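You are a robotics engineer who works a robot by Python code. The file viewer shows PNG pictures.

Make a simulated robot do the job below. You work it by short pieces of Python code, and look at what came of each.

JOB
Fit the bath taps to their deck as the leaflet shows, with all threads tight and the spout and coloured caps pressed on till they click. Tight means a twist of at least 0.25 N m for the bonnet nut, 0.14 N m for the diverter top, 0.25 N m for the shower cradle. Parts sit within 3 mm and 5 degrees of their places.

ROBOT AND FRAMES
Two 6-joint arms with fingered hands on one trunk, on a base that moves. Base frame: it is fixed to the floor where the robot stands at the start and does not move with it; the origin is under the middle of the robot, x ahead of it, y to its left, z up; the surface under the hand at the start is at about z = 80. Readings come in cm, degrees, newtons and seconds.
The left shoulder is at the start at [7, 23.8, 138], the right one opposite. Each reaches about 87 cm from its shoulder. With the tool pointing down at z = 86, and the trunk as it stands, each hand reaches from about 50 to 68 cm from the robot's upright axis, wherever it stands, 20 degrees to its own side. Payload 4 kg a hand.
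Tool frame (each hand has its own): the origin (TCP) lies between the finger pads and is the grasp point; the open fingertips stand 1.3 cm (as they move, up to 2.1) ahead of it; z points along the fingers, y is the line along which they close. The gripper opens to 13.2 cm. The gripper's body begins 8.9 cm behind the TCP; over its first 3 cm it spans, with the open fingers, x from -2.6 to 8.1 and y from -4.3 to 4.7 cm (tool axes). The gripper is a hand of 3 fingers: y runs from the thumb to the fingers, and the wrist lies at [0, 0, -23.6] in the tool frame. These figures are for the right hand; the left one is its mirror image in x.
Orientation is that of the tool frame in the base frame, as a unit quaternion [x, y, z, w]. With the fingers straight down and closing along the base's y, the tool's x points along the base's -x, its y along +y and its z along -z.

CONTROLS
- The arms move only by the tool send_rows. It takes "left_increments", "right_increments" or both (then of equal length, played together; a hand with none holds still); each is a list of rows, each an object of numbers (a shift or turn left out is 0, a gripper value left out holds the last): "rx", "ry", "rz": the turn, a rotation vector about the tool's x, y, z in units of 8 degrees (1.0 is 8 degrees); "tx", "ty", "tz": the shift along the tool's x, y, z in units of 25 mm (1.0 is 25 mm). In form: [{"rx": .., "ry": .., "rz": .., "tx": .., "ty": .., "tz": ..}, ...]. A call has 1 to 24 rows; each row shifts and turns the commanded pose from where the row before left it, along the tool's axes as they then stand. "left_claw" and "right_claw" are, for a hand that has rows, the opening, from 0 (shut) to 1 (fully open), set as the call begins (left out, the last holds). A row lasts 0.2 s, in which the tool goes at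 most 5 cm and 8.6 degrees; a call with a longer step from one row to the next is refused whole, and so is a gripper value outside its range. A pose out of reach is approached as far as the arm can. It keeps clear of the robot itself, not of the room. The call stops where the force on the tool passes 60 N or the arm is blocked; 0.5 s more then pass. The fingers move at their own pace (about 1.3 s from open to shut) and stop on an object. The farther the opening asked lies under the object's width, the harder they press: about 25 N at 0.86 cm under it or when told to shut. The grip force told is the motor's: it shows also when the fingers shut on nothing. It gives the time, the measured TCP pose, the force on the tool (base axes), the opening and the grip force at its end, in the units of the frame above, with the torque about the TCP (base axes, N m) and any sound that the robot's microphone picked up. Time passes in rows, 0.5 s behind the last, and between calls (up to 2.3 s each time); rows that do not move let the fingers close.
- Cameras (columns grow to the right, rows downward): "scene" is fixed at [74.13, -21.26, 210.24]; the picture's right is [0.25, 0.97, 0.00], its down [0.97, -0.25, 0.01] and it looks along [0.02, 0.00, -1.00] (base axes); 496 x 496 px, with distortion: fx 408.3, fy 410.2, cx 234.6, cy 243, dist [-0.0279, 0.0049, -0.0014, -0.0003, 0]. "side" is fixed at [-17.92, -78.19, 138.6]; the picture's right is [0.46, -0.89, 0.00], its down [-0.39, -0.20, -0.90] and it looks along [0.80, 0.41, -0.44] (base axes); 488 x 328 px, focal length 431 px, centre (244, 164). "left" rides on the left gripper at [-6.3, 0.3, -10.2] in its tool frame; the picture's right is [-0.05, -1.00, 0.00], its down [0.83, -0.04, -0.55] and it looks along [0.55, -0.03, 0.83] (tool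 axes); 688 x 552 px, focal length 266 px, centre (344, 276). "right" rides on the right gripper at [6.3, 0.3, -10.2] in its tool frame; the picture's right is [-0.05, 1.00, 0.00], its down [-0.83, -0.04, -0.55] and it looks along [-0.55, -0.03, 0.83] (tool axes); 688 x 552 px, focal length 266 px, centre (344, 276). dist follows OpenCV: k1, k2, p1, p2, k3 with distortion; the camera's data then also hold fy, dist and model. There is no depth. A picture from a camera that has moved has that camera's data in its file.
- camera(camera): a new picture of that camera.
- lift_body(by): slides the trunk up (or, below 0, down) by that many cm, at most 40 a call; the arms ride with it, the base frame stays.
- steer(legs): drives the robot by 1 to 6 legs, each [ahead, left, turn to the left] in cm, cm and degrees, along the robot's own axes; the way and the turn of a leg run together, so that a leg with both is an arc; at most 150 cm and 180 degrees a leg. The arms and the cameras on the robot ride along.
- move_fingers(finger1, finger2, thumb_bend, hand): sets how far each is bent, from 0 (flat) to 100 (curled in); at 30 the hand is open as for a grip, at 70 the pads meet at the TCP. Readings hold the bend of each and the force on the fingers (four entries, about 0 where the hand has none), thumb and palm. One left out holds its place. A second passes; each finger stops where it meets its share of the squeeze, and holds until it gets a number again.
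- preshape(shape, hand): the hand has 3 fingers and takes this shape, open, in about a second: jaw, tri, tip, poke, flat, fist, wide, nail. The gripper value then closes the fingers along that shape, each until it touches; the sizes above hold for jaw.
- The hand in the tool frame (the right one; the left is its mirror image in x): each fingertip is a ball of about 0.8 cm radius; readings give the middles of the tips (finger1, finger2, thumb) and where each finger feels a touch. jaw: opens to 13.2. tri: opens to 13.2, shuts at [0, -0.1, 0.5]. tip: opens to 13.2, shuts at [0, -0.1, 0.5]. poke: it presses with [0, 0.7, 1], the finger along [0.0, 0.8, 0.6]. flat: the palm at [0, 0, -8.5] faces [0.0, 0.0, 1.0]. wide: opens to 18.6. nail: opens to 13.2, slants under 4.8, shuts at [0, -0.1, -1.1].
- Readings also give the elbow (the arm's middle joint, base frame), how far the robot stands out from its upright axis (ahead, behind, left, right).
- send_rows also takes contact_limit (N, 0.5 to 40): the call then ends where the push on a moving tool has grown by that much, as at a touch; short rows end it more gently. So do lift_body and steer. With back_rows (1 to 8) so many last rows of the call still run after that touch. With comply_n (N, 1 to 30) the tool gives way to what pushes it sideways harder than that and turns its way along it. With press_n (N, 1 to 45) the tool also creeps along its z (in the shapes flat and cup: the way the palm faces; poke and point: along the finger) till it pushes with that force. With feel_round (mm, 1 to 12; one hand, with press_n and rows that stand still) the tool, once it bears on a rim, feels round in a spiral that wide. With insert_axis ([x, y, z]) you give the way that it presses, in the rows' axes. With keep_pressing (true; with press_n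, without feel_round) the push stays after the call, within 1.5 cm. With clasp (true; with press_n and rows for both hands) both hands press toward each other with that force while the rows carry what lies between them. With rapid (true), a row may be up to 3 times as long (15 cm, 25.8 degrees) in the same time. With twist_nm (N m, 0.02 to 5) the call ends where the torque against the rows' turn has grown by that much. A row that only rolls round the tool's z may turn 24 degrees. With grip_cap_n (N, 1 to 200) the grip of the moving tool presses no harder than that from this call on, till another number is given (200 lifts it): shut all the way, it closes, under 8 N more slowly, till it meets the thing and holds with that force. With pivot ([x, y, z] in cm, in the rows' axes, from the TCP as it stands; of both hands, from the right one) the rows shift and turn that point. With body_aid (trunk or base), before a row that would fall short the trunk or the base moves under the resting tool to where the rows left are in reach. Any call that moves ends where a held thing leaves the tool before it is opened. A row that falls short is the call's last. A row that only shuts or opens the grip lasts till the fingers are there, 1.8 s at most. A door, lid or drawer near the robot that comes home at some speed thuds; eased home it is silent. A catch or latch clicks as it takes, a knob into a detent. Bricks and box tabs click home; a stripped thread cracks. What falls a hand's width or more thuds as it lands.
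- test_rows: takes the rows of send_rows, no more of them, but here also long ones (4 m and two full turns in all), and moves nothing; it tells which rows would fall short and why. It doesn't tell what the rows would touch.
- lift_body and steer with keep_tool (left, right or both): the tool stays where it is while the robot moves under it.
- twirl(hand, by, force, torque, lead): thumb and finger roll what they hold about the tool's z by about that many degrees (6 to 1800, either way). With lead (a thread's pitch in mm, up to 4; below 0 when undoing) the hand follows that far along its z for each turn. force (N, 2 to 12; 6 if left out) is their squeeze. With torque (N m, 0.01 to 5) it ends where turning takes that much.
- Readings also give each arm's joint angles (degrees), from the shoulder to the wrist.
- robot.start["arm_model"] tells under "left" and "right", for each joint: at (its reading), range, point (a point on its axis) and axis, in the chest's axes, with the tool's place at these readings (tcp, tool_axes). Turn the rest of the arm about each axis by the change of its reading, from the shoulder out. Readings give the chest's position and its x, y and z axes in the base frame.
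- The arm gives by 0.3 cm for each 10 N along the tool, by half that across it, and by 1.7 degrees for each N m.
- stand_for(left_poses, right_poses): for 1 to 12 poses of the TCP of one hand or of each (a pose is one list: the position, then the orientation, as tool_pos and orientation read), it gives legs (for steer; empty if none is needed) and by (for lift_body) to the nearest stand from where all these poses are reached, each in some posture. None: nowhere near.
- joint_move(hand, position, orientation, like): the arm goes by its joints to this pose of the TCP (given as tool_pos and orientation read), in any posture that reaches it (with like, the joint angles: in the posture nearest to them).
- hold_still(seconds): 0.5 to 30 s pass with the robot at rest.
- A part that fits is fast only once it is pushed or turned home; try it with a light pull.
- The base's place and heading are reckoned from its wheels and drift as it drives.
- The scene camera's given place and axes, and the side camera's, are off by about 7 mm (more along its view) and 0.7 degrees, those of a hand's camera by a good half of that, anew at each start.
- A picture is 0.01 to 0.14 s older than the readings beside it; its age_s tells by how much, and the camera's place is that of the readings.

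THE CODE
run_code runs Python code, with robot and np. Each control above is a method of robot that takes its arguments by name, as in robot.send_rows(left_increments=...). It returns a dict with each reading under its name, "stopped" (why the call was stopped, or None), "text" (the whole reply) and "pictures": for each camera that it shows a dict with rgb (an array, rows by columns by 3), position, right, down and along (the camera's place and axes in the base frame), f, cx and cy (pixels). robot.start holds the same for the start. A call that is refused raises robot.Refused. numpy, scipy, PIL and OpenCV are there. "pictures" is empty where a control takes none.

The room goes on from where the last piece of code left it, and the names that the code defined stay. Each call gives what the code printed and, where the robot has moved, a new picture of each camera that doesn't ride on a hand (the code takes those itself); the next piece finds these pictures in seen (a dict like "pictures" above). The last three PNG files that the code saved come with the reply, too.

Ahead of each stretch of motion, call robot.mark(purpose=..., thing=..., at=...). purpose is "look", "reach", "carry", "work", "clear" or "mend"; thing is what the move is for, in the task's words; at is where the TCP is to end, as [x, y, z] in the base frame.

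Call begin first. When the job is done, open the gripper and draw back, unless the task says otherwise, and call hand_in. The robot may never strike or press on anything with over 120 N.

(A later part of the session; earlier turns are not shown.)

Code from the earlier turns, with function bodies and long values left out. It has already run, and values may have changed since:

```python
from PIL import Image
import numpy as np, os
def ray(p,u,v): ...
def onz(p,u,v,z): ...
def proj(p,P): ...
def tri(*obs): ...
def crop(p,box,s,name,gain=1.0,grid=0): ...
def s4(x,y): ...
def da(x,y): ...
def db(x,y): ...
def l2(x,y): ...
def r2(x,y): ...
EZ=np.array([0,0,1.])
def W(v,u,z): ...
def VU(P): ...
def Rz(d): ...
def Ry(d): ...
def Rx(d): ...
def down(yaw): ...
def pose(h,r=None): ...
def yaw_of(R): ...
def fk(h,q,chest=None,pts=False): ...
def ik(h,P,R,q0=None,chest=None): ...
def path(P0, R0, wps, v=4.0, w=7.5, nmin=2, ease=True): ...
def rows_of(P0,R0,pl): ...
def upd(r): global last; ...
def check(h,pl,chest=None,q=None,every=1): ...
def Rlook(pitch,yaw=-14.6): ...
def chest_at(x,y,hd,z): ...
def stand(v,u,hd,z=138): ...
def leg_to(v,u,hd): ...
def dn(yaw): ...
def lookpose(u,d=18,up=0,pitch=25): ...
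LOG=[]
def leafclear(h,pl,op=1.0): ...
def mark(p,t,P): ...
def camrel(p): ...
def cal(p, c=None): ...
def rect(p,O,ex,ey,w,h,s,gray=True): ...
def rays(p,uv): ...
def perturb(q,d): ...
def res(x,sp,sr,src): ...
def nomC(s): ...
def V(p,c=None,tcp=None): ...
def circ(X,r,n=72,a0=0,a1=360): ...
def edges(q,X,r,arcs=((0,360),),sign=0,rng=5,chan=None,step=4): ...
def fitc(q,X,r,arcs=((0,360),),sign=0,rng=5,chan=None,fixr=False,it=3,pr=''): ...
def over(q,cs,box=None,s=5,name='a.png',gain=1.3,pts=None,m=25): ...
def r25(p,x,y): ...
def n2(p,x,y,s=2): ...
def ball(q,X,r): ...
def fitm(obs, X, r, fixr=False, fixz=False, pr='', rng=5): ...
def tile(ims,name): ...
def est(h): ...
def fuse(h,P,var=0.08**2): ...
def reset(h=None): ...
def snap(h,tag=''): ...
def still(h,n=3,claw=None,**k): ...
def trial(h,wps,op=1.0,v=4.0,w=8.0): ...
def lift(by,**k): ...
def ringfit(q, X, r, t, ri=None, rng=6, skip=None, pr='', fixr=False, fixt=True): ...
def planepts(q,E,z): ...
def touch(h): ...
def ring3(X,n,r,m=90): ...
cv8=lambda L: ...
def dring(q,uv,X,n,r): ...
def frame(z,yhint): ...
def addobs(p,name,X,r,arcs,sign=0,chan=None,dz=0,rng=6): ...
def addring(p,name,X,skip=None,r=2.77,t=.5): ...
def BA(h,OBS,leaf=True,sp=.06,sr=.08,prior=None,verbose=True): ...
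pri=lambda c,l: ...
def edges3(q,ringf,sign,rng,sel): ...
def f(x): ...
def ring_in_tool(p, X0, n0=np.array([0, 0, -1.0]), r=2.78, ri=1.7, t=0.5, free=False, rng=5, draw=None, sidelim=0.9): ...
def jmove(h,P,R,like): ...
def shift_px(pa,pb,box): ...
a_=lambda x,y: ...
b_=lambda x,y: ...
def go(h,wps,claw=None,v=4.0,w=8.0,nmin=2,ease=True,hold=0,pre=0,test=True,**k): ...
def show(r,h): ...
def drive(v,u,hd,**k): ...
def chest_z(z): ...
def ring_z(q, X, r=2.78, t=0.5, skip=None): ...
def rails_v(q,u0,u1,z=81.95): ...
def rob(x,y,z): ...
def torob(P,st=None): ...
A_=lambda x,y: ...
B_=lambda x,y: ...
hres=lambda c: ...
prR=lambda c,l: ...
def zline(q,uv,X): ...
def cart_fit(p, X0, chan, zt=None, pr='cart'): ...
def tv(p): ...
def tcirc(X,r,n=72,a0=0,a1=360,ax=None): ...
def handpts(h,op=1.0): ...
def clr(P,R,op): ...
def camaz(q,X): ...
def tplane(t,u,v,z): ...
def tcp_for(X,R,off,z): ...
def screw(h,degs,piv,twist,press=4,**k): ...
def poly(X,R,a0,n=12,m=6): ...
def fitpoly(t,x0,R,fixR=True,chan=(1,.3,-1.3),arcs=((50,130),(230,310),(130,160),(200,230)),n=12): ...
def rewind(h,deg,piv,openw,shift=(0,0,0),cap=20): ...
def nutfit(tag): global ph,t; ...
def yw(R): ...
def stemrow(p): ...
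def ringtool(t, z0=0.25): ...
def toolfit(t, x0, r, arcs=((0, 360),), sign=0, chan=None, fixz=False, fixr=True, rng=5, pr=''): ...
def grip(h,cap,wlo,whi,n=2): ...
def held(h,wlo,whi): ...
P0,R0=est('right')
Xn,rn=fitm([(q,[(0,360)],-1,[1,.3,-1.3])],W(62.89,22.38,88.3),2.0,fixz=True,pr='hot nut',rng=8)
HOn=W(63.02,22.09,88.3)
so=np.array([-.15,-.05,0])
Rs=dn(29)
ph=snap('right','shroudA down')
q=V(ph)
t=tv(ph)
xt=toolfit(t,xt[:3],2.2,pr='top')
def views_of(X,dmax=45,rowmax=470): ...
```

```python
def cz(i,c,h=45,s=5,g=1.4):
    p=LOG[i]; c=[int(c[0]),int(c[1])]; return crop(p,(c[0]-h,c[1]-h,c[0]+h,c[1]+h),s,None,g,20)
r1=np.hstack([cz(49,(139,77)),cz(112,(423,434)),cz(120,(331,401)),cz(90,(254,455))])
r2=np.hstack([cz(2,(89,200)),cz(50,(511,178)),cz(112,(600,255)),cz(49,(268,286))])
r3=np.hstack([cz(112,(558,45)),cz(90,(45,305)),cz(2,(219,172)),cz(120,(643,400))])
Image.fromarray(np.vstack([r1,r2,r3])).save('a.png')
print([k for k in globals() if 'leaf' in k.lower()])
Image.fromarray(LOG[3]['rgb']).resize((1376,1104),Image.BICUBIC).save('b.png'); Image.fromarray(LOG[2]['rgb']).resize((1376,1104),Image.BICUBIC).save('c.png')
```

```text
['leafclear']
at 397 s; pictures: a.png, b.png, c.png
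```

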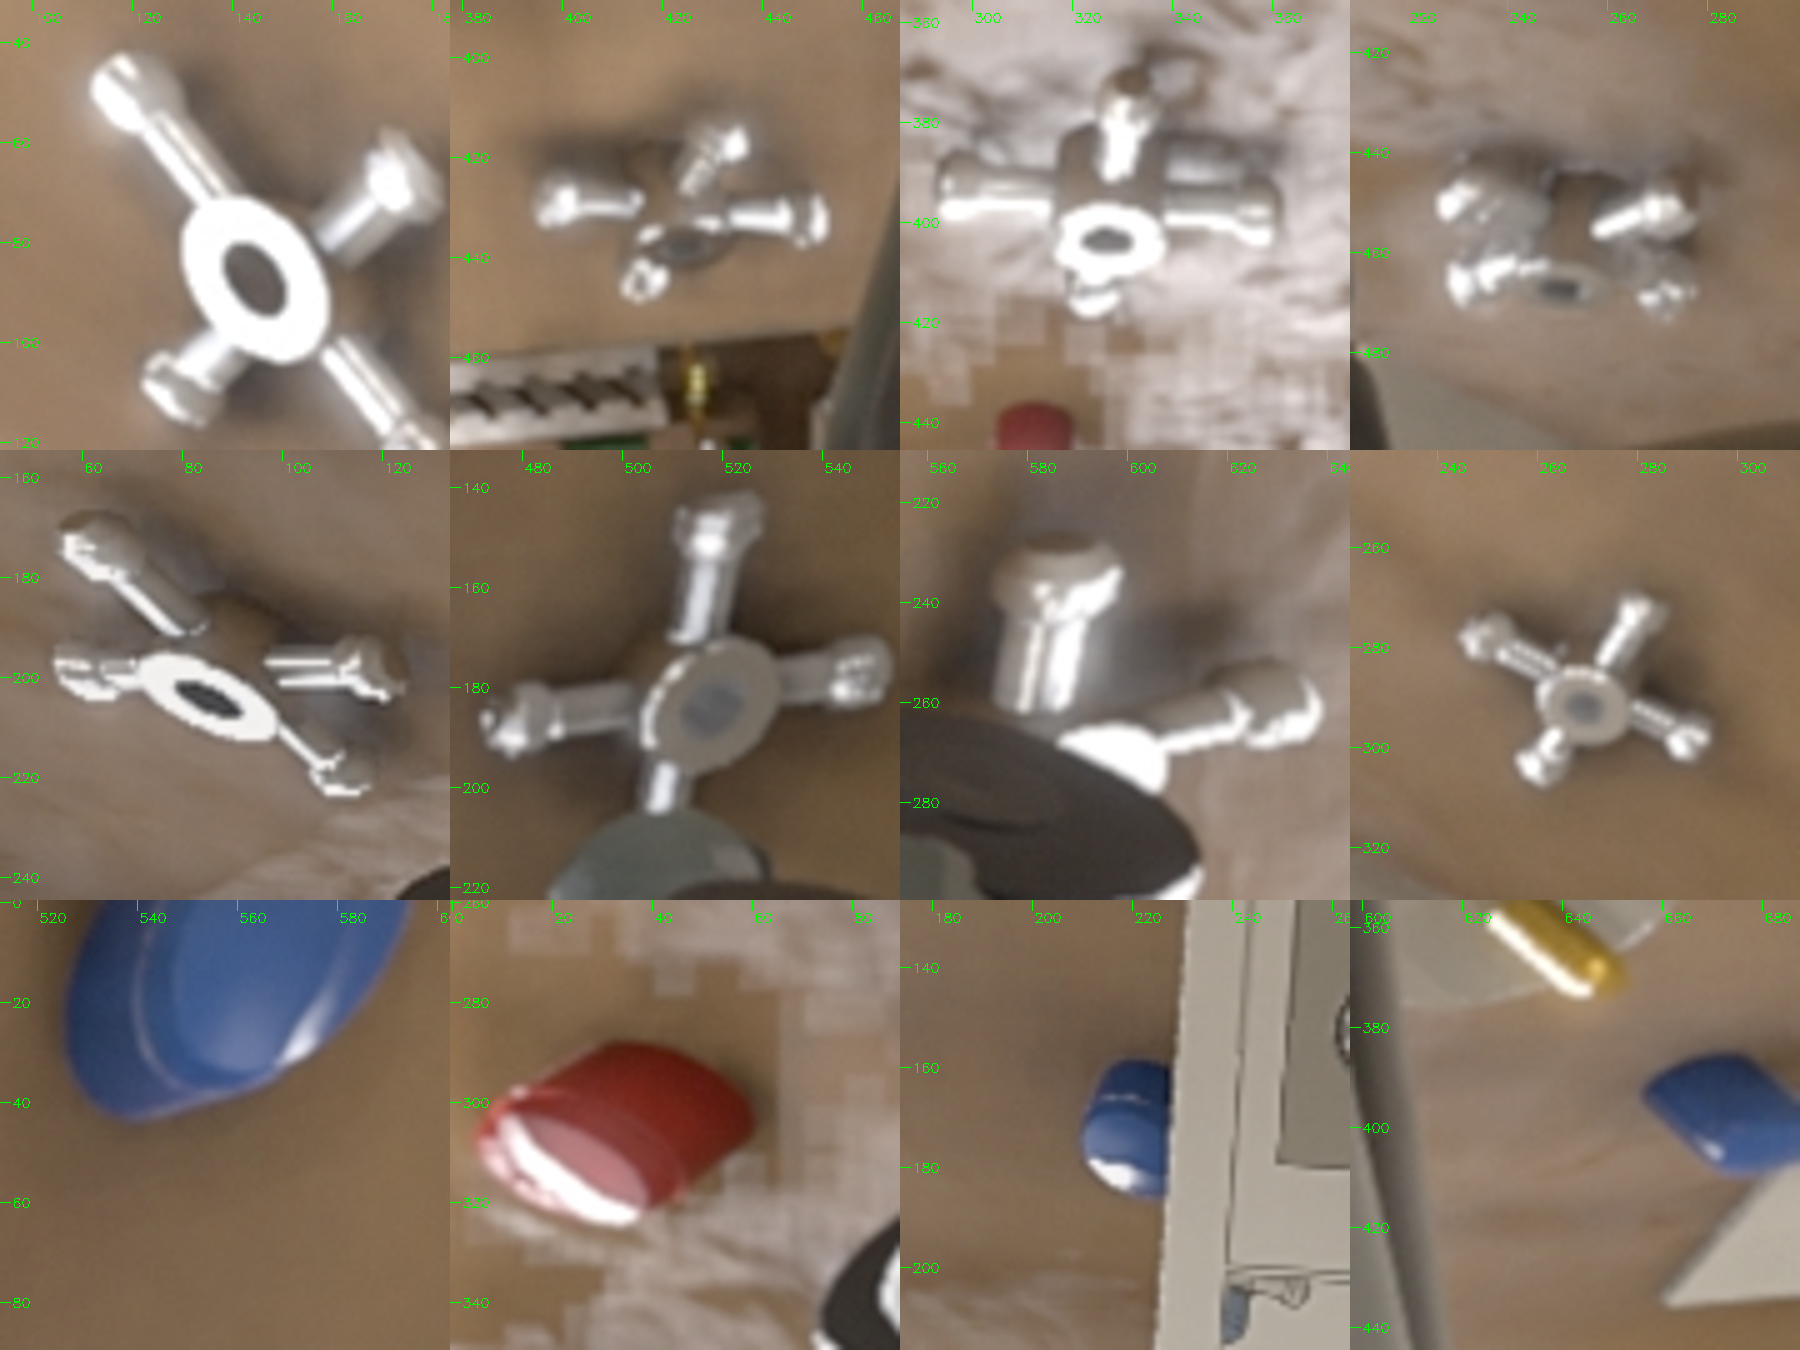

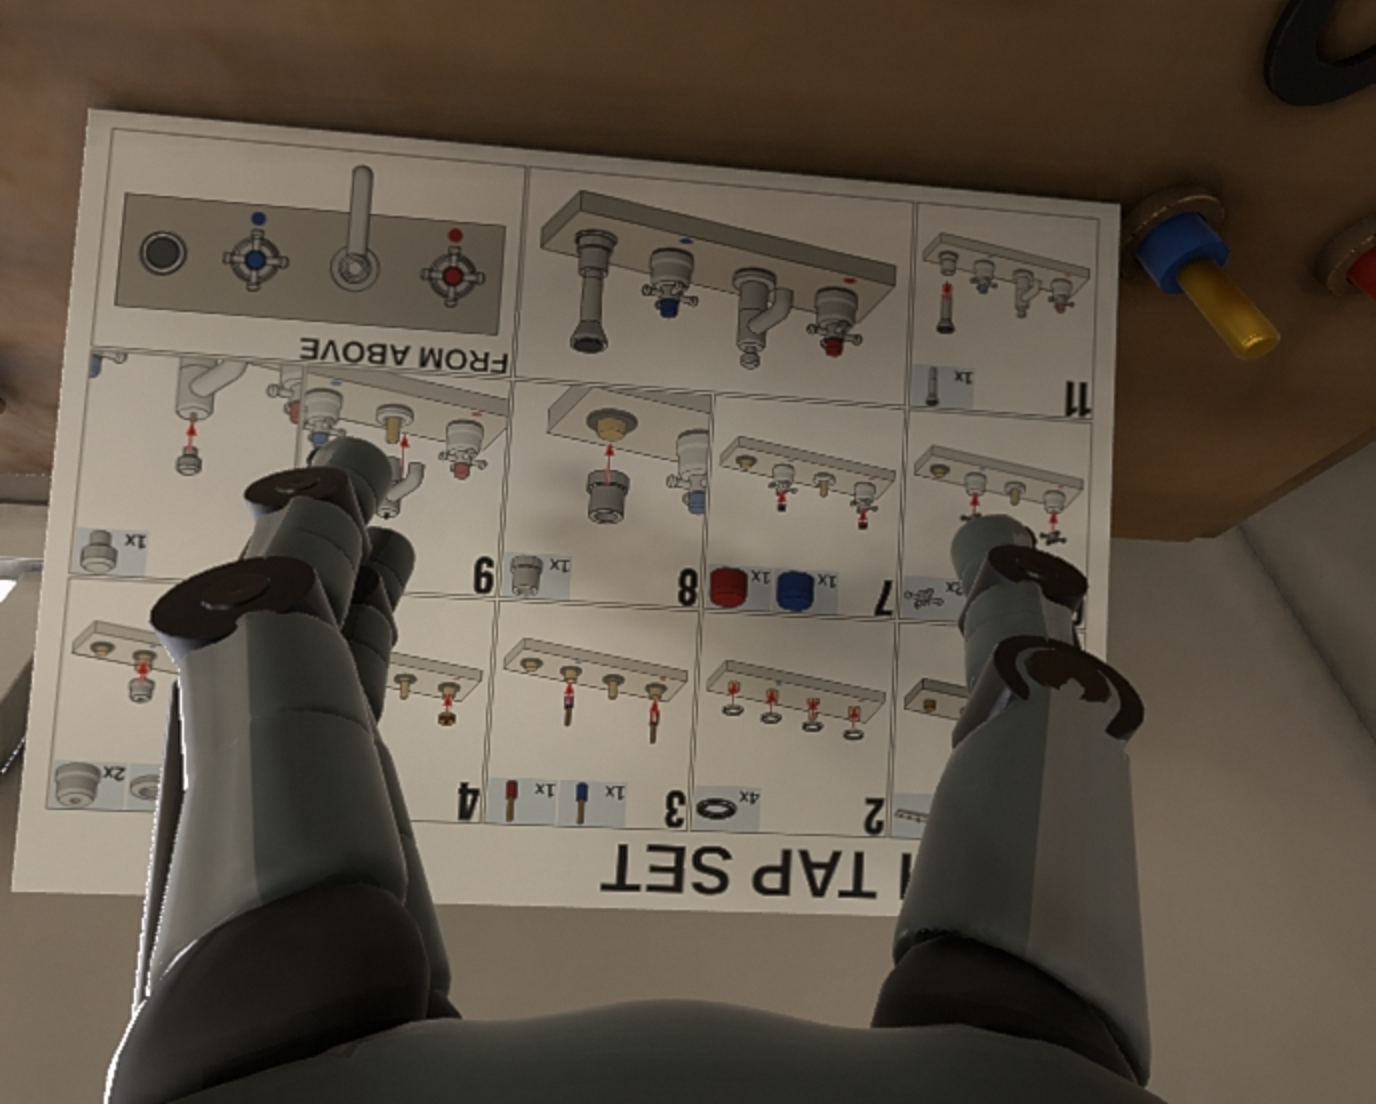

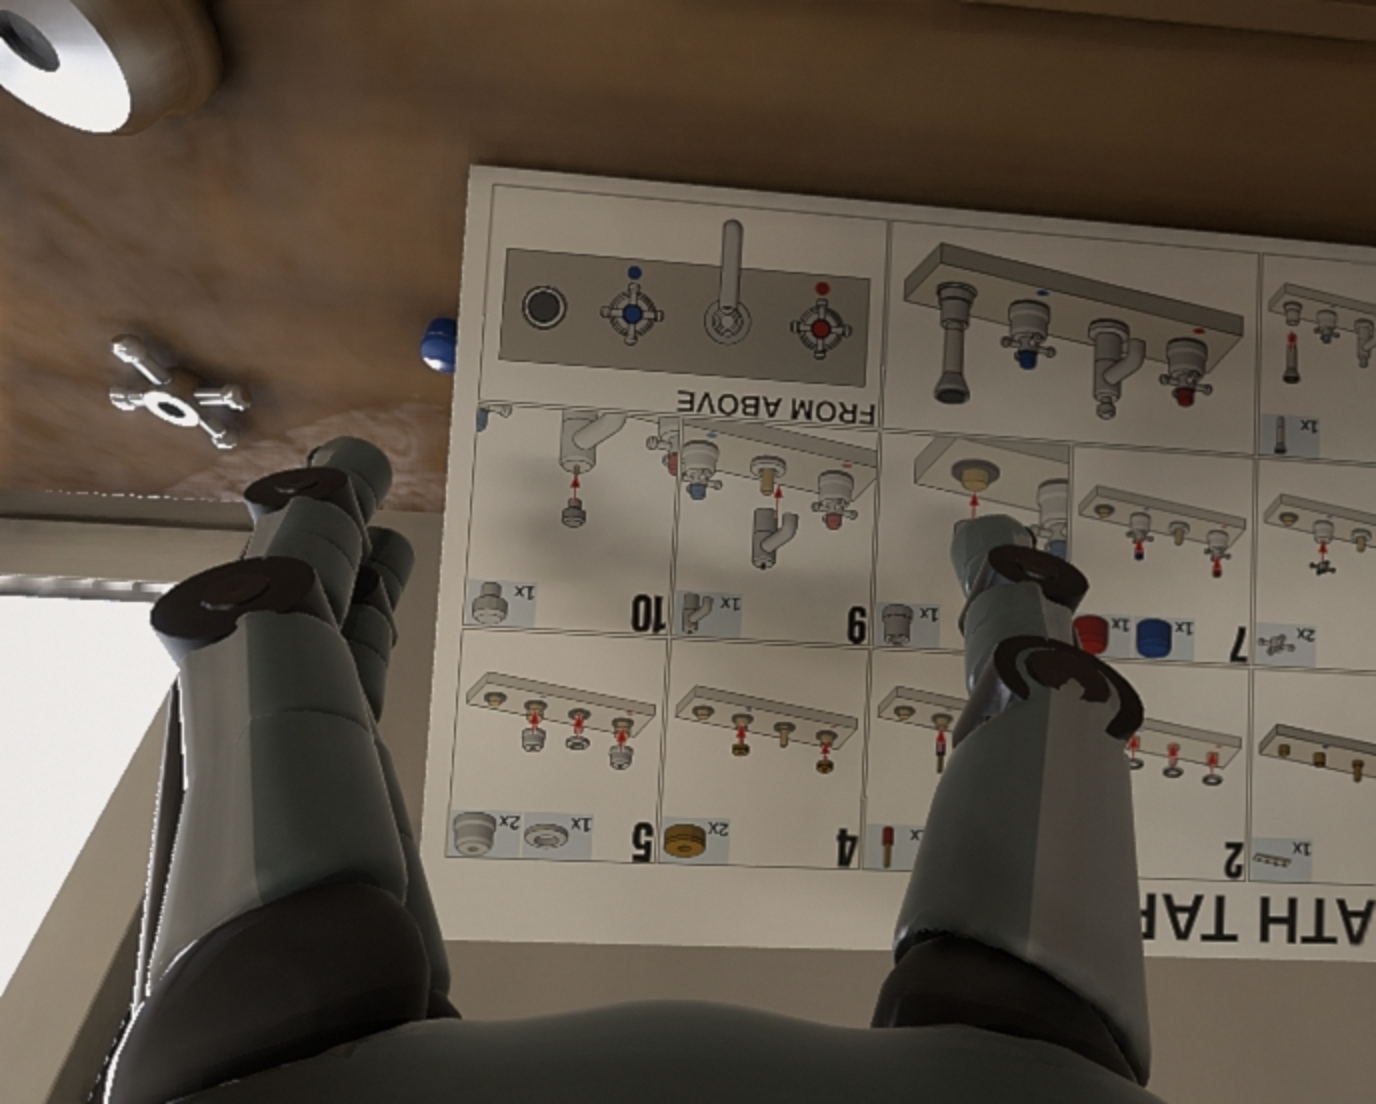

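```python
def margin(qq):
    # distance to the practical limits
    return min(qq[1]+8,75-qq[1],qq[5]+115,qq[3]-18)
def evalst(st,z,poses):
    ch=stand(*st,z); m=99; qq=np.array([10,25,0,70,25,-85,-60.]); out=[]
    for P,y in poses:
        qq[6]=np.clip(-90-(y-st[2]),-160,160); qq,e=ik('right',P,dn(y),qq,ch); m=min(m,margin(qq) if e<.05 else -e*10); out.append(qq.round(0))
    return m,out
tasks={'crossA':[(W(84.6,-49.7,83),24),(W(84.6,-49.7,92),24),(W(84,-40,99),24)],
 'crossB':[(W(98,-27.7,83),49),(W(98,-27.7,90),49),(W(86,-22,96),49)],
 'red':[(W(97.2,-54.4,82.6),20),(W(97.2,-54.4,90),20),(W(88,-38,96),20)],
 'blue':[(W(93.6,-11.7,82.6),90),(W(93.6,-11.7,90),90),(W(82,-15,96),90)],
 'hot':[(W(63,22.2,96.5),45),(W(63,22.2,90.5),45),(W(66.5,24,96.5),45)],
 'cold':[(W(63,-1.8,96.5),45),(W(63,-1.8,90.5),45),(W(66.5,-1,96.5),45)]}
import itertools
for z in (124,130,136):
    print('chest',z)
    for nm,ps in tasks.items():
        res=[]
        for v,u,hd in itertools.product((6,12,19),range(-36,13,8),range(0,71,10)):
            sh=np.array([v,u])+Rz(hd).apply([7,-23.8,0])[:2]; d=[np.linalg.norm(np.r_[VU(P)[:2]-sh,P[2]+23.6-z]) for P,_ in ps]
            if max(d)>63.5 or min(d)<42: continue
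            m,o=evalst((v,u,hd),z,ps)
            if m>1: res.append((round(m),v,u,hd))
        print('  ',nm,sorted(res,reverse=True)[:14])
```

```text
chest 124
   crossA [(5, 6, -36, 30), (3, 19, 4, 20), (3, 6, -20, 40), (2, 6, -28, 30), (1, 6, -36, 50)]
   crossB [(4, 19, -12, 40), (2, 19, -36, 60)]
   red [(1, 19, -28, 40)]
   blue [(8, 19, -28, 60), (2, 12, -12, 50)]
   hot []
   cold []
chest 130
   crossA [(9, 6, -36, 50), (7, 12, -12, 30), (7, 6, -28, 40), (6, 12, -28, 40), (6, 12, -36, 20), (6, 6, -36, 40), (5, 19, -4, 20), (3, 19, -20, 30), (3, 19, -20, 0), (3, 12, -20, 20), (3, 12, -28, 20), (2, 12, -20, 30)]
   crossB [(10, 19, -12, 40), (9, 19, -36, 60), (5, 19, -20, 50), (3, 19, -28, 50)]
   red [(6, 19, -36, 50)]
   blue [(13, 19, -28, 60), (7, 19, 4, 30), (7, 19, -4, 40), (5, 19, -20, 50), (4, 19, -36, 70)]
   hot [(7, 12, -28, 70), (7, 6, -20, 60), (3, 6, -4, 70), (2, 6, -12, 50), (1, 19, -28, 70)]
   cold [(4, 6, -28, 70), (2, 6, -36, 50)]
chest 136
   crossA [(13, 12, -28, 40), (11, 19, -12, 30), (10, 19, -20, 30), (10, 12, -20, 40), (8, 12, -36, 30), (7, 12, -20, 30), (7, 12, -28, 30), (7, 12, -36, 40), (7, 6, -36, 50), (6, 19, -12, 20), (5, 19, -28, 10), (5, 19, -36, 40), (4, 19, -20, 10), (4, 12, -36, 50)]
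   crossB []
   red []
   blue [(17, 19, -4, 40), (14, 19, -28, 60), (11, 19, -20, 50), (7, 19, -12, 40), (2, 19, -12, 50)]
   hot [(10, 6, -4, 70), (9, 6, -20, 70), (8, 19, -28, 70), (7, 12, -20, 60), (7, 12, -28, 70), (6, 6, -12, 50), (5, 6, 4, 60), (5, 6, -12, 70), (5, 6, -12, 60), (4, 12, -20, 70), (2, 6, -4, 50)]
   cold [(10, 6, -28, 70), (6, 6, -36, 50), (5, 6, 12, 30), (5, 6, -20, 60), (5, 6, -36, 70), (5, 6, -36, 60), (2, 6, -28, 50)]
at 397 s; pictures: none, as the robot has not moved
```

```python
def search(ps,z,vs,us,hs,top=10):
    res=[]
    for v,u,hd in itertools.product(vs,us,hs):
        sh=np.array([v,u])+Rz(hd).apply([7,-23.8,0])[:2]; d=[np.linalg.norm(np.r_[VU(P)[:2]-sh,P[2]+23.6-z]) for P,_ in ps]
        if max(d)>63.5 or min(d)<36: continue
        m,o=evalst((v,u,hd),z,ps)
        if m>0: res.append((round(m),v,u,hd))
    return sorted(res,reverse=True)[:top]
z=132
for nm,ps in tasks.items():
    print(nm,search(ps,z,(4,8,12,16,20),range(-36,-7,4),range(30,76,5),16))
```

```text
crossA [(13, 12, -16, 35), (12, 16, -12, 30), (10, 12, -12, 35), (10, 8, -24, 40), (10, 8, -28, 45), (9, 16, -8, 30), (9, 12, -20, 35), (9, 8, -32, 45), (8, 16, -16, 30), (8, 12, -24, 40), (8, 12, -28, 40), (8, 8, -28, 40), (8, 8, -36, 50), (7, 20, -20, 30), (7, 16, -24, 35), (7, 12, -16, 30)]
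crossB [(15, 20, -28, 55), (13, 20, -12, 40), (13, 20, -16, 45), (12, 20, -24, 50), (11, 20, -36, 60), (9, 20, -20, 45), (9, 20, -32, 60), (8, 20, -8, 40), (8, 20, -32, 55), (6, 20, -16, 40), (5, 20, -20, 50), (5, 20, -28, 50), (3, 20, -24, 45), (3, 20, -36, 55), (2, 20, -20, 40), (2, 20, -32, 50)]
red [(14, 20, -32, 45), (8, 20, -36, 45), (6, 20, -32, 40), (6, 20, -36, 50), (5, 20, -28, 40), (4, 20, -28, 45), (3, 20, -36, 40), (1, 20, -36, 35)]
blue [(15, 16, -16, 50), (14, 20, -12, 45), (14, 20, -28, 60), (12, 20, -32, 65), (11, 20, -16, 50), (11, 16, -12, 45), (11, 16, -20, 55), (10, 20, -8, 40), (10, 20, -24, 55), (10, 16, -8, 45), (8, 20, -36, 65), (8, 16, -24, 55), (7, 20, -20, 50), (7, 20, -36, 70), (7, 16, -8, 40), (7, 16, -20, 50)]
hot [(10, 8, -24, 65), (10, 8, -28, 75), (10, 4, -16, 55), (9, 16, -32, 75), (9, 12, -28, 70), (9, 4, -8, 75), (8, 4, -20, 65), (8, 4, -24, 75), (7, 8, -8, 75), (7, 8, -20, 60), (7, 8, -24, 70), (7, 4, -12, 50), (6, 20, -32, 75), (6, 20, -32, 70), (6, 16, -28, 70), (6, 12, -24, 65)]
cold [(14, 12, -24, 70), (12, 8, -20, 65), (12, 8, -24, 70), (12, 4, -20, 65), (11, 4, -24, 70), (10, 12, -28, 75), (10, 4, -32, 75), (9, 12, -20, 65), (9, 8, -32, 75), (8, 8, -16, 60), (8, 4, -16, 60), (7, 4, -28, 70), (7, 4, -36, 50), (6, 8, -28, 75), (6, 4, -8, 55), (5, 12, -32, 75)]
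at 397 s; pictures: none, as the robot has not moved
```

```python
P0,R0=est('right')
mark('clear','shroud',P0+EZ*13.5)
r=go('right',[(P0+EZ*2.5,R0),(P0+EZ*9,dn(36)),(W(67,20,100.3),dn(41))],claw=7.6/13.2,pre=2,grip_cap_n=20,v=3.5)
ph=snap('right','shroudA released'); q=V(ph)
Xt,rt=fitm([(q,[(0,360)],0)],HOn*[1,1,0]+EZ*89.1,2.2,pr='top',rng=4,fixr=True)
over(q,[circ(HOn*[1,1,0]+EZ*89.1,2.2,36),circ(HOn*[1,1,0]+EZ*84.9,2.92,36),circ(HOn*[1,1,0]+EZ*92.9,.55,24)],s=6,m=14,name='b.png')
CA=W(84.6,-49.7,83.5); Rc=dn(24)
mark('reach','cross handle',CA)
drive(12,-24,40)
wps=[(W(80,-28,100.3),Rc),(W(85,-42,100.3),Rc),(W(84.6,-49.7,100.3),Rc)]
check('right',path(*est('right'),wps),every=2)
r=go('right',wps)
ph=snap('right','crossA high'); q=V(ph); Image.fromarray(ph['rgb']).save('a.png')
```

```text
t=399.8 right vu=[ 66.78  20.21 100.23] yaw=40.9 z=[ 0.004  0.005 -1.   ] F=[-0.1, -1.0, -0.1] M=[0.02, 0.01, 0.01] w=7.64 g=0.0 q=[12.2, 13.1, 0.0, 102.8, 14.1, -114.2, -70.9]
   rows 8 err [-0.22  0.21 -0.07] [ 0.19 -0.31 -0.13]
top vu [63.14 22.18 88.98] r 2.2 inl 83 / 84 rms 0.015
base [ 11.965 -24.616] 40.03 None [5.5, -26.56, 143.35] L [ 24.178  26.351 101.29 ] R [ 67.204 -17.441 100.24 ]
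0 [ 62.1 -35.1 100.2] [  14.   16.    0.   99.   17. -112.  -71.] err 0.0 elb [ 35. -49. 114.] wr [ 62. -35. 124.]
2 [ 67.5 -40.9 100.3] [  19.   26.    0.   88.   26. -107.  -75.] err 0.0 elb [ 39. -53. 117.] wr [ 67. -41. 124.]
4 [ 70.5 -48.2 100.3] [  20.   36.    0.   79.   34. -102.  -80.] err 0.0 elb [ 40. -57. 120.] wr [ 70. -48. 124.]
6 [ 71.4 -56.  100.3] [ 18.  45.   0.  73.  43. -96. -86.] err 0.0 elb [ 40. -61. 123.] wr [ 71. -56. 124.]
8 [ 71.4 -63.9 100.3] [ 15.  53.   0.  65.  51. -90. -94.] err 0.0 elb [ 40. -65. 126.] wr [ 71. -64. 124.]
10 [ 69.3 -69.5 100.3] [  7.  61.   0.  64.  61. -84. -97.] err 0.0 elb [ 38. -68. 128.] wr [ 69. -69. 124.]
t=404.8 right vu=[ 84.47 -50.05 100.12] yaw=24.1 z=[-0.003  0.003 -1.   ] F=[-0.3, 1.1, -1.1] M=[-0.01, 0.01, 0.02] w=7.64 g=0.0 q=[3.8, 63.1, 0.0, 66.2, 63.9, -82.8, -95.4]
   rows 11 err [-0.13 -0.35 -0.18] [0.22 0.13 0.15]
at 405 s; pictures: scene, side, b.png, a.png
```

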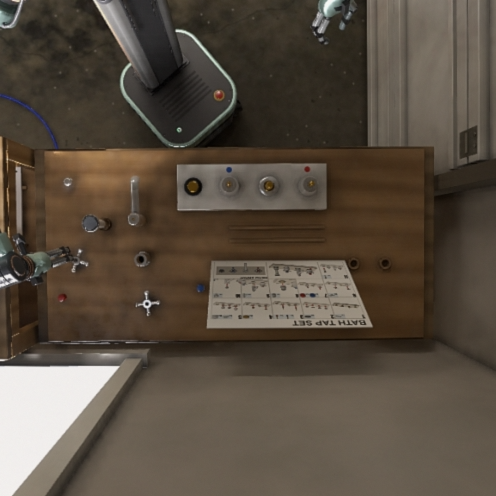

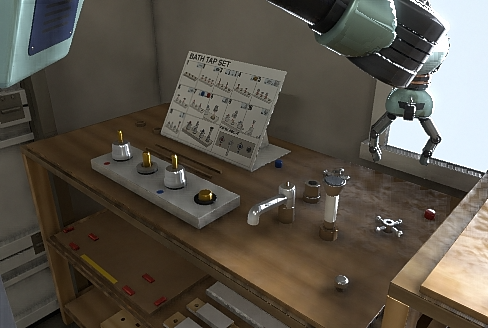

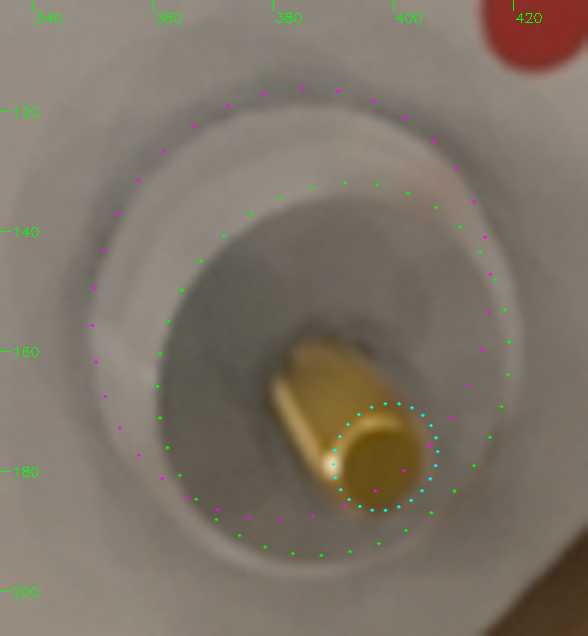

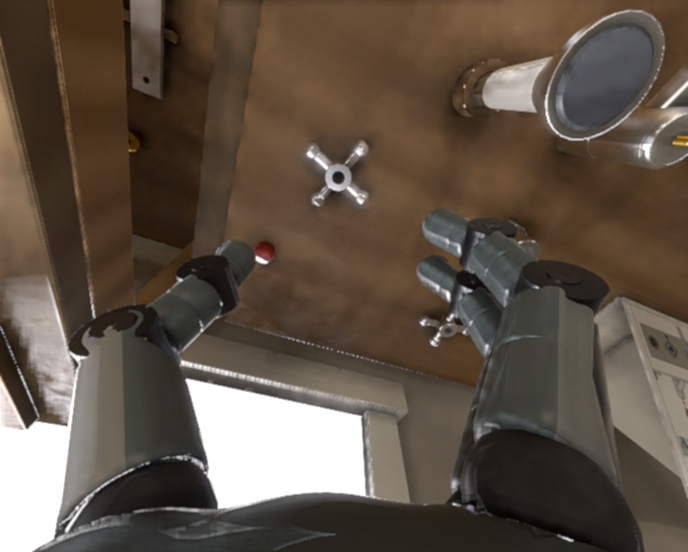

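```python
print(VU(onz(q,338.3,177.7,83.5))); pA_hi=ph
lift(-11.4)
ph=snap('right','crossA hover'); q=V(ph); print(VU(ph['tcp'][0]))
A=crop(ph,(270,140,410,280),6,None,1.3,20); B=crop(pA_hi,(295,130,385,220),9,None,1.3,20); tile([A,B],'a.png')
```

```text
[ 84.924 -50.007  83.5  ]
chest [5.62, -26.75, 131.98] None L [24.415 26.196 90.01 ] R [ 84.372 -50.032  88.79 ]
[ 84.301 -50.033  88.683]
at 407 s; pictures: scene, side, a.png
```

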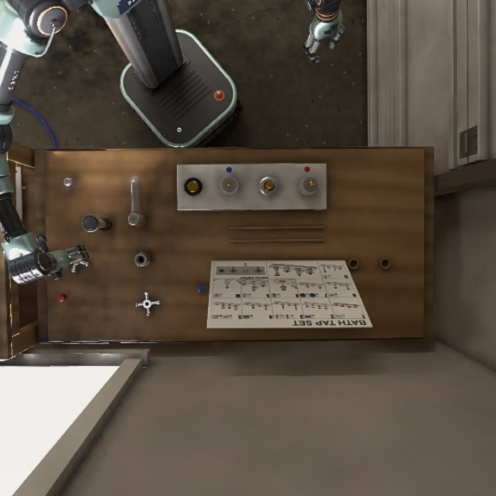

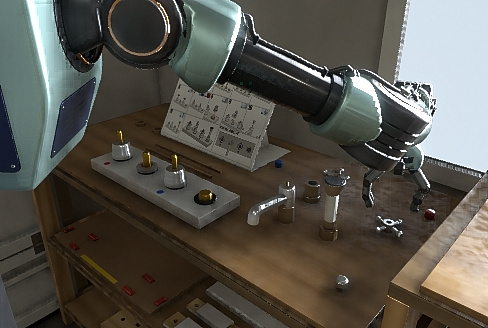

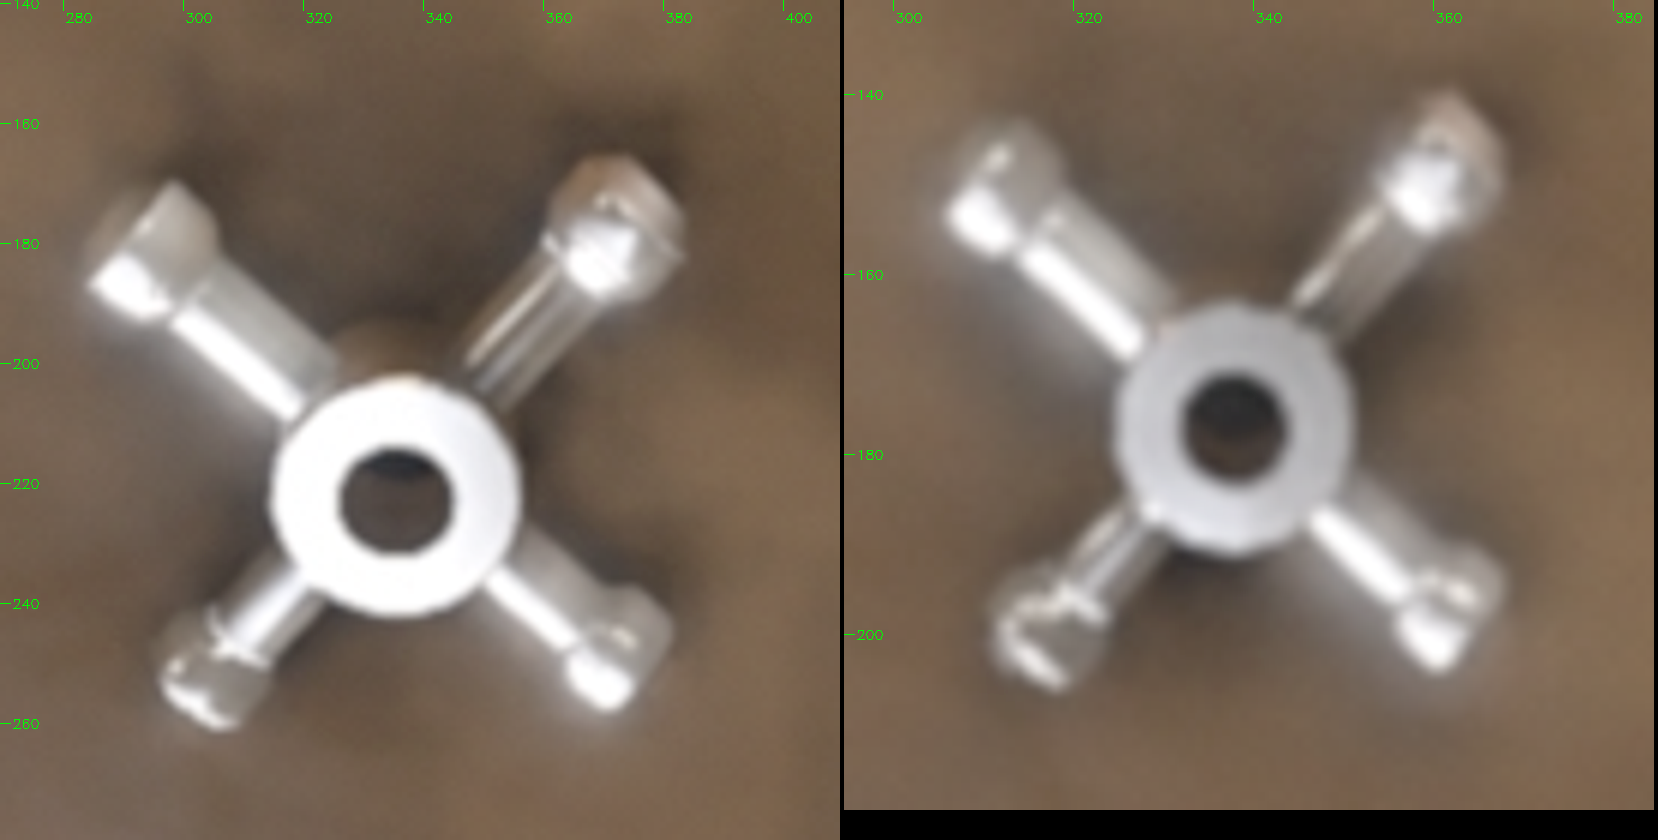

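```python
q_hi=V(pA_hi)
Xh,rh=fitm([(q,[(0,360)],1)],onz(q,335.5,223,83.5),.62,pr='hole',rng=3,fixz=True)
Xh2,rh2=fitm([(q,[(0,360)],1),(q_hi,[(0,360)],1)],Xh,.62,pr='hole 2 views',rng=3)
Xo,ro=fitm([(q,[(0,360)],-1)],Xh,1.3,pr='hub',rng=3,fixz=True)
for z in (83.3,83.5,83.7):
    C=onz(q,335.5,222.7,z); a=camaz(q,C); nb=onz(q,334,192.3,81.2); print(z,VU(C),'base radius',np.linalg.norm((nb-C)[:2]).round(2))
kn=[(294.5,181.5),(372,177.5),(372,247),(305.5,250.5)]
for z in (82.2,82.5,82.8):
    K=np.array([VU(onz(q,u,v,z)) for u,v in kn]); c=K.mean(0); d=K-c; print(z,c.round(2),np.linalg.norm(d,axis=1).round(2),(np.degrees(np.arctan2(d[:,1],d[:,0]))%90).round(1))
p=LOG[120]; crop(p,(285,360,375,430),10,'a.png',1.2,10)
qq=V(p); C=onz(qq,327.2,403.8,83.5); print(VU(C))
for nm,uv in [('base near',(327,381)),('arm L axis',(305,394)),('arm R',(350,396))]: print(nm, VU(zline(qq,uv,C)))
```

```text
hole vu [ 84.74 -50.07  83.5 ] r 0.593 inl 90 / 90 rms 0.005
hole 2 views vu [ 85.1  -49.98  82.62] r 0.612 inl 180 / 180 rms 0.021
hub vu [ 84.74 -50.07  83.5 ] r 1.264 inl 89 / 90 rms 0.022
83.3 [ 84.783 -50.061  83.3  ] base radius 1.28
83.5 [ 84.704 -50.086  83.5  ] base radius 1.19
83.7 [ 84.626 -50.111  83.7  ] base radius 1.11
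82.2 [ 84.81 -50.03  82.2 ] [3.37 3.33 3.35 3.33] [69.5 69.8 69.7 70.1]
82.5 [ 84.7  -50.07  82.5 ] [3.3  3.27 3.29 3.27] [69.5 69.8 69.7 70.1]
82.8 [ 84.59 -50.11  82.8 ] [3.24 3.21 3.23 3.21] [69.5 69.8 69.7 70.1]
[ 84.572 -50.5    83.5  ]
base near [ 84.526 -50.654  80.717]
arm L axis [ 83.659 -52.838  82.593]
arm R [ 85.043 -48.057  82.641]
at 407 s; pictures: a.png
```

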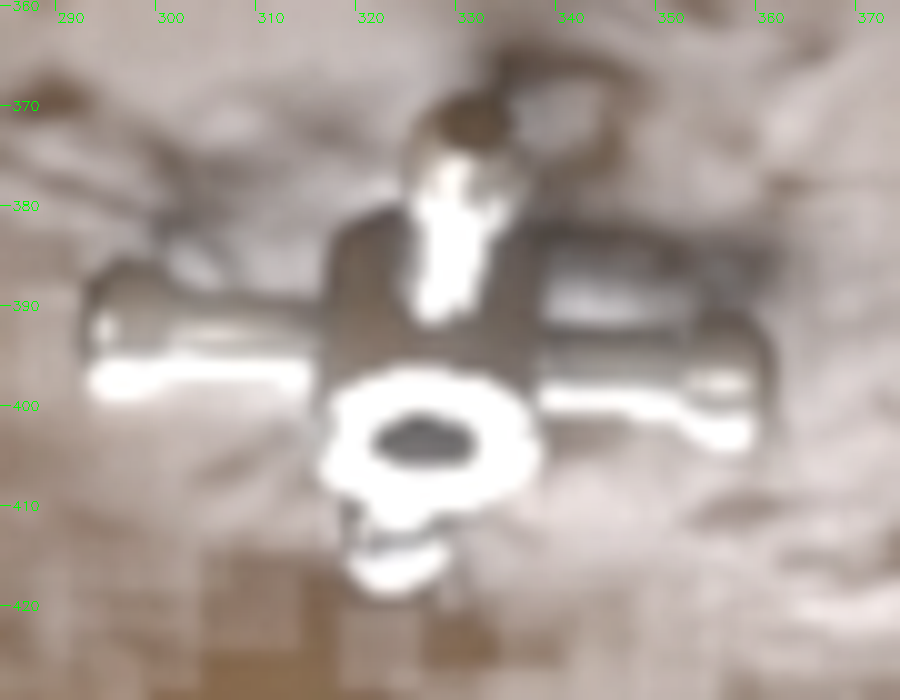

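```python
CA=W(84.78,-50.06,83.3); Rc=dn(24.8); co=np.array([0,-.5,0])
r=go('right',[(tcp_for(CA,Rc,co,85.5),Rc),(tcp_for(CA,Rc,co,82.9),Rc)],v=1.7,claw=7/13.2)
ph=snap('right','crossA low'); q=V(ph); t=tv(ph); P,R=ph['tcp']
xh=toolfit(t,R.inv().apply(CA-P),.62,sign=1,fixz=True,fixr=False,pr='hole',rng=7)
crop(ph,(210,160,480,350),3.5,'a.png',1.3,20)
```

```text
t=408.6 right vu=[ 84.64 -49.79  82.96] yaw=24.6 z=[ 0.  0. -1.] F=[0.4, -0.2, -0.1] M=[0.02, 0.0, 0.01] w=7.02 g=0.1 q=[9.6, 54.3, 0.0, 56.5, 54.6, -79.8, -101.7]
   rows 5 err [ 0.07 -0.18  0.06] [ 0.    0.   -0.19]
hole tool [-0.15 -0.49 -0.36  0.62] n 90 med 0.0
at 409 s; pictures: scene, side, a.png
```

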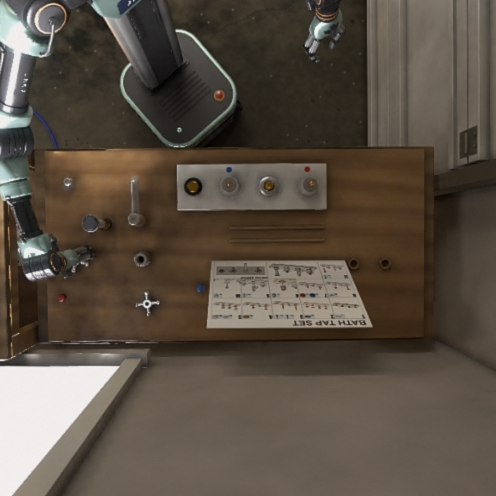

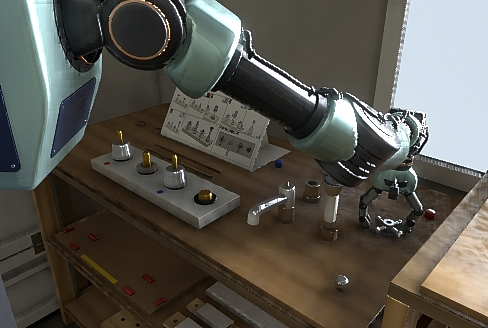

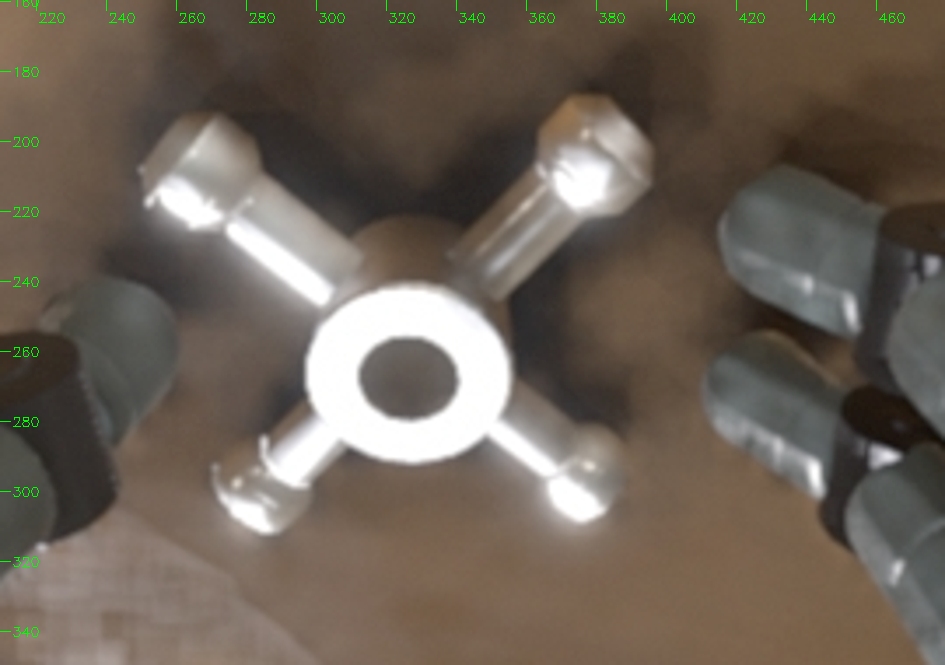

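```python
mark('reach','cross handle',est('right')[0])
try:
    r=grip('right',10,2.4,4.2)
except AssertionError as e: print(e)
ph=snap('right','crossA grip'); q=V(ph); t=tv(ph); P,R=ph['tcp']
xh=toolfit(t,xh[:3],.62,sign=1,fixz=True,fixr=False,pr='hole',rng=7)
crop(ph,(210,160,480,350),3.5,'a.png',1.3,20)
```

```text
t=410.7 right vu=[ 84.58 -49.57  82.99] yaw=24.6 z=[ 0.  0. -1.] F=[0.2, 0.0, -0.1] M=[-0.02, -0.03, 0.01] w=3.17 g=10.5 q=[9.5, 54.4, 0.0, 56.8, 54.7, -79.8, -101.5]
   tips [[1.22, 2.51, 0.52], [-1.2, 2.0, 0.49], [-0.04, -2.71, 0.45]] ff [1.5, 1.5, 0.0, 0.1, 2.4, 0.0]
    ['right_touch: [[1.65, 2.13, 0.69], [-1.76, 1.67, 0.52], [-0.19, -1.94, 0.36]]']
hole tool [-0.14 -0.7  -0.36  0.62] n 90 med 0.0
at 411 s; pictures: scene, side, a.png
```

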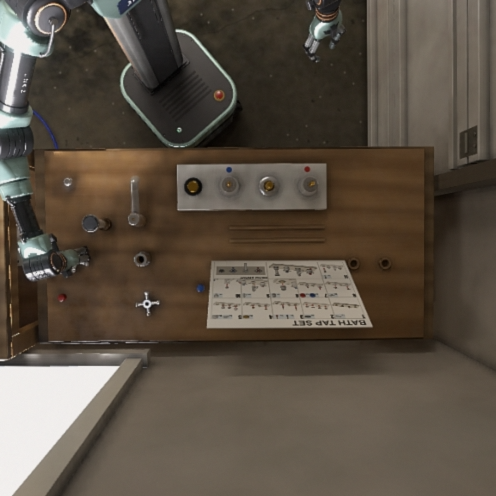

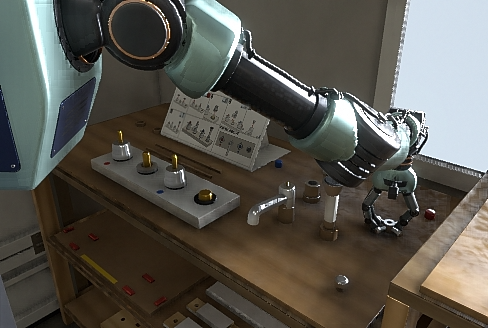

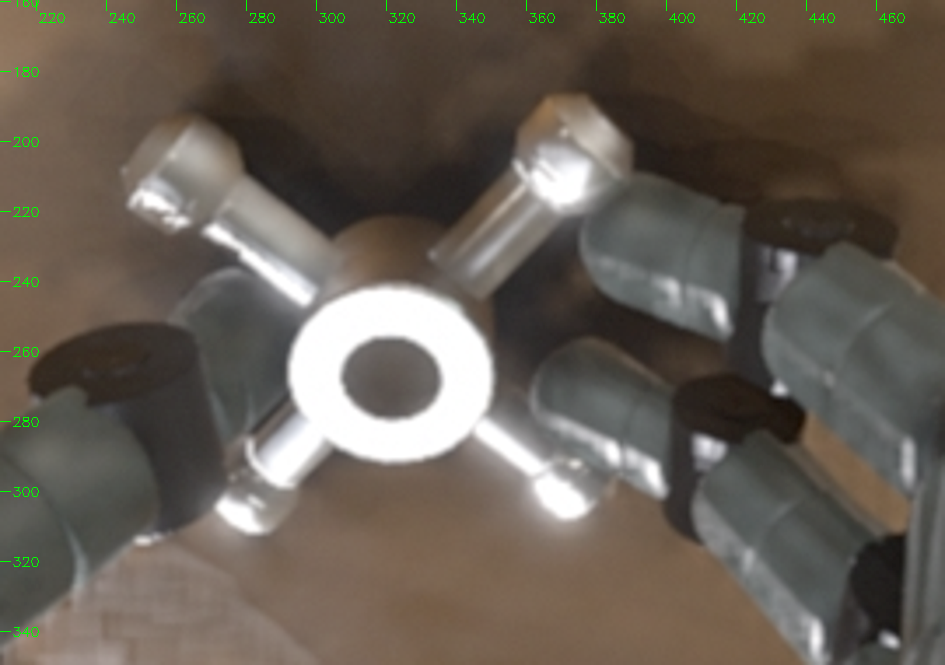

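```python
mark('carry','cross handle',W(63,22.2,90.9))
P0,R0=est('right')
r=go('right',[(P0+EZ*5,R0)],v=1.6,pre=2); touch('right'); print(r['right_finger forces'],r['right_fingertips'])
ph=snap('right','crossA lift'); q=V(ph); t=tv(ph); P,R=ph['tcp']
xh=toolfit(t,xh[:3],.62,sign=1,fixz=True,fixr=False,pr='hole',rng=7)
crop(ph,(210,160,480,350),3.5,'a.png',1.3,20)
```

```text
t=412.5 right vu=[ 84.56 -49.54  88.02] yaw=24.6 z=[ 0.  0. -1.] F=[0.3, 1.0, -0.9] M=[0.0, 0.04, 0.0] w=2.87 g=9.9 q=[5.7, 60.9, 0.0, 65.0, 61.2, -83.4, -96.4]
   rows 7 err [-0.04  0.15  0.09] [0. 0. 0.]
    ['right_touch: [[1.59, 2.16, 0.57], [-1.61, 1.58, 0.6], [-0.15, -1.79, 0.48]]']
[4.9, 5.6, 0.0, 0.1, 9.0, 0.1] [[1.18, 2.48, 0.5], [-1.2, 2.0, 0.49], [0.01, -2.35, 0.34]]
hole tool [-0.18 -0.55 -0.36  0.61] n 90 med 0.001
at 413 s; pictures: scene, side, a.png
```

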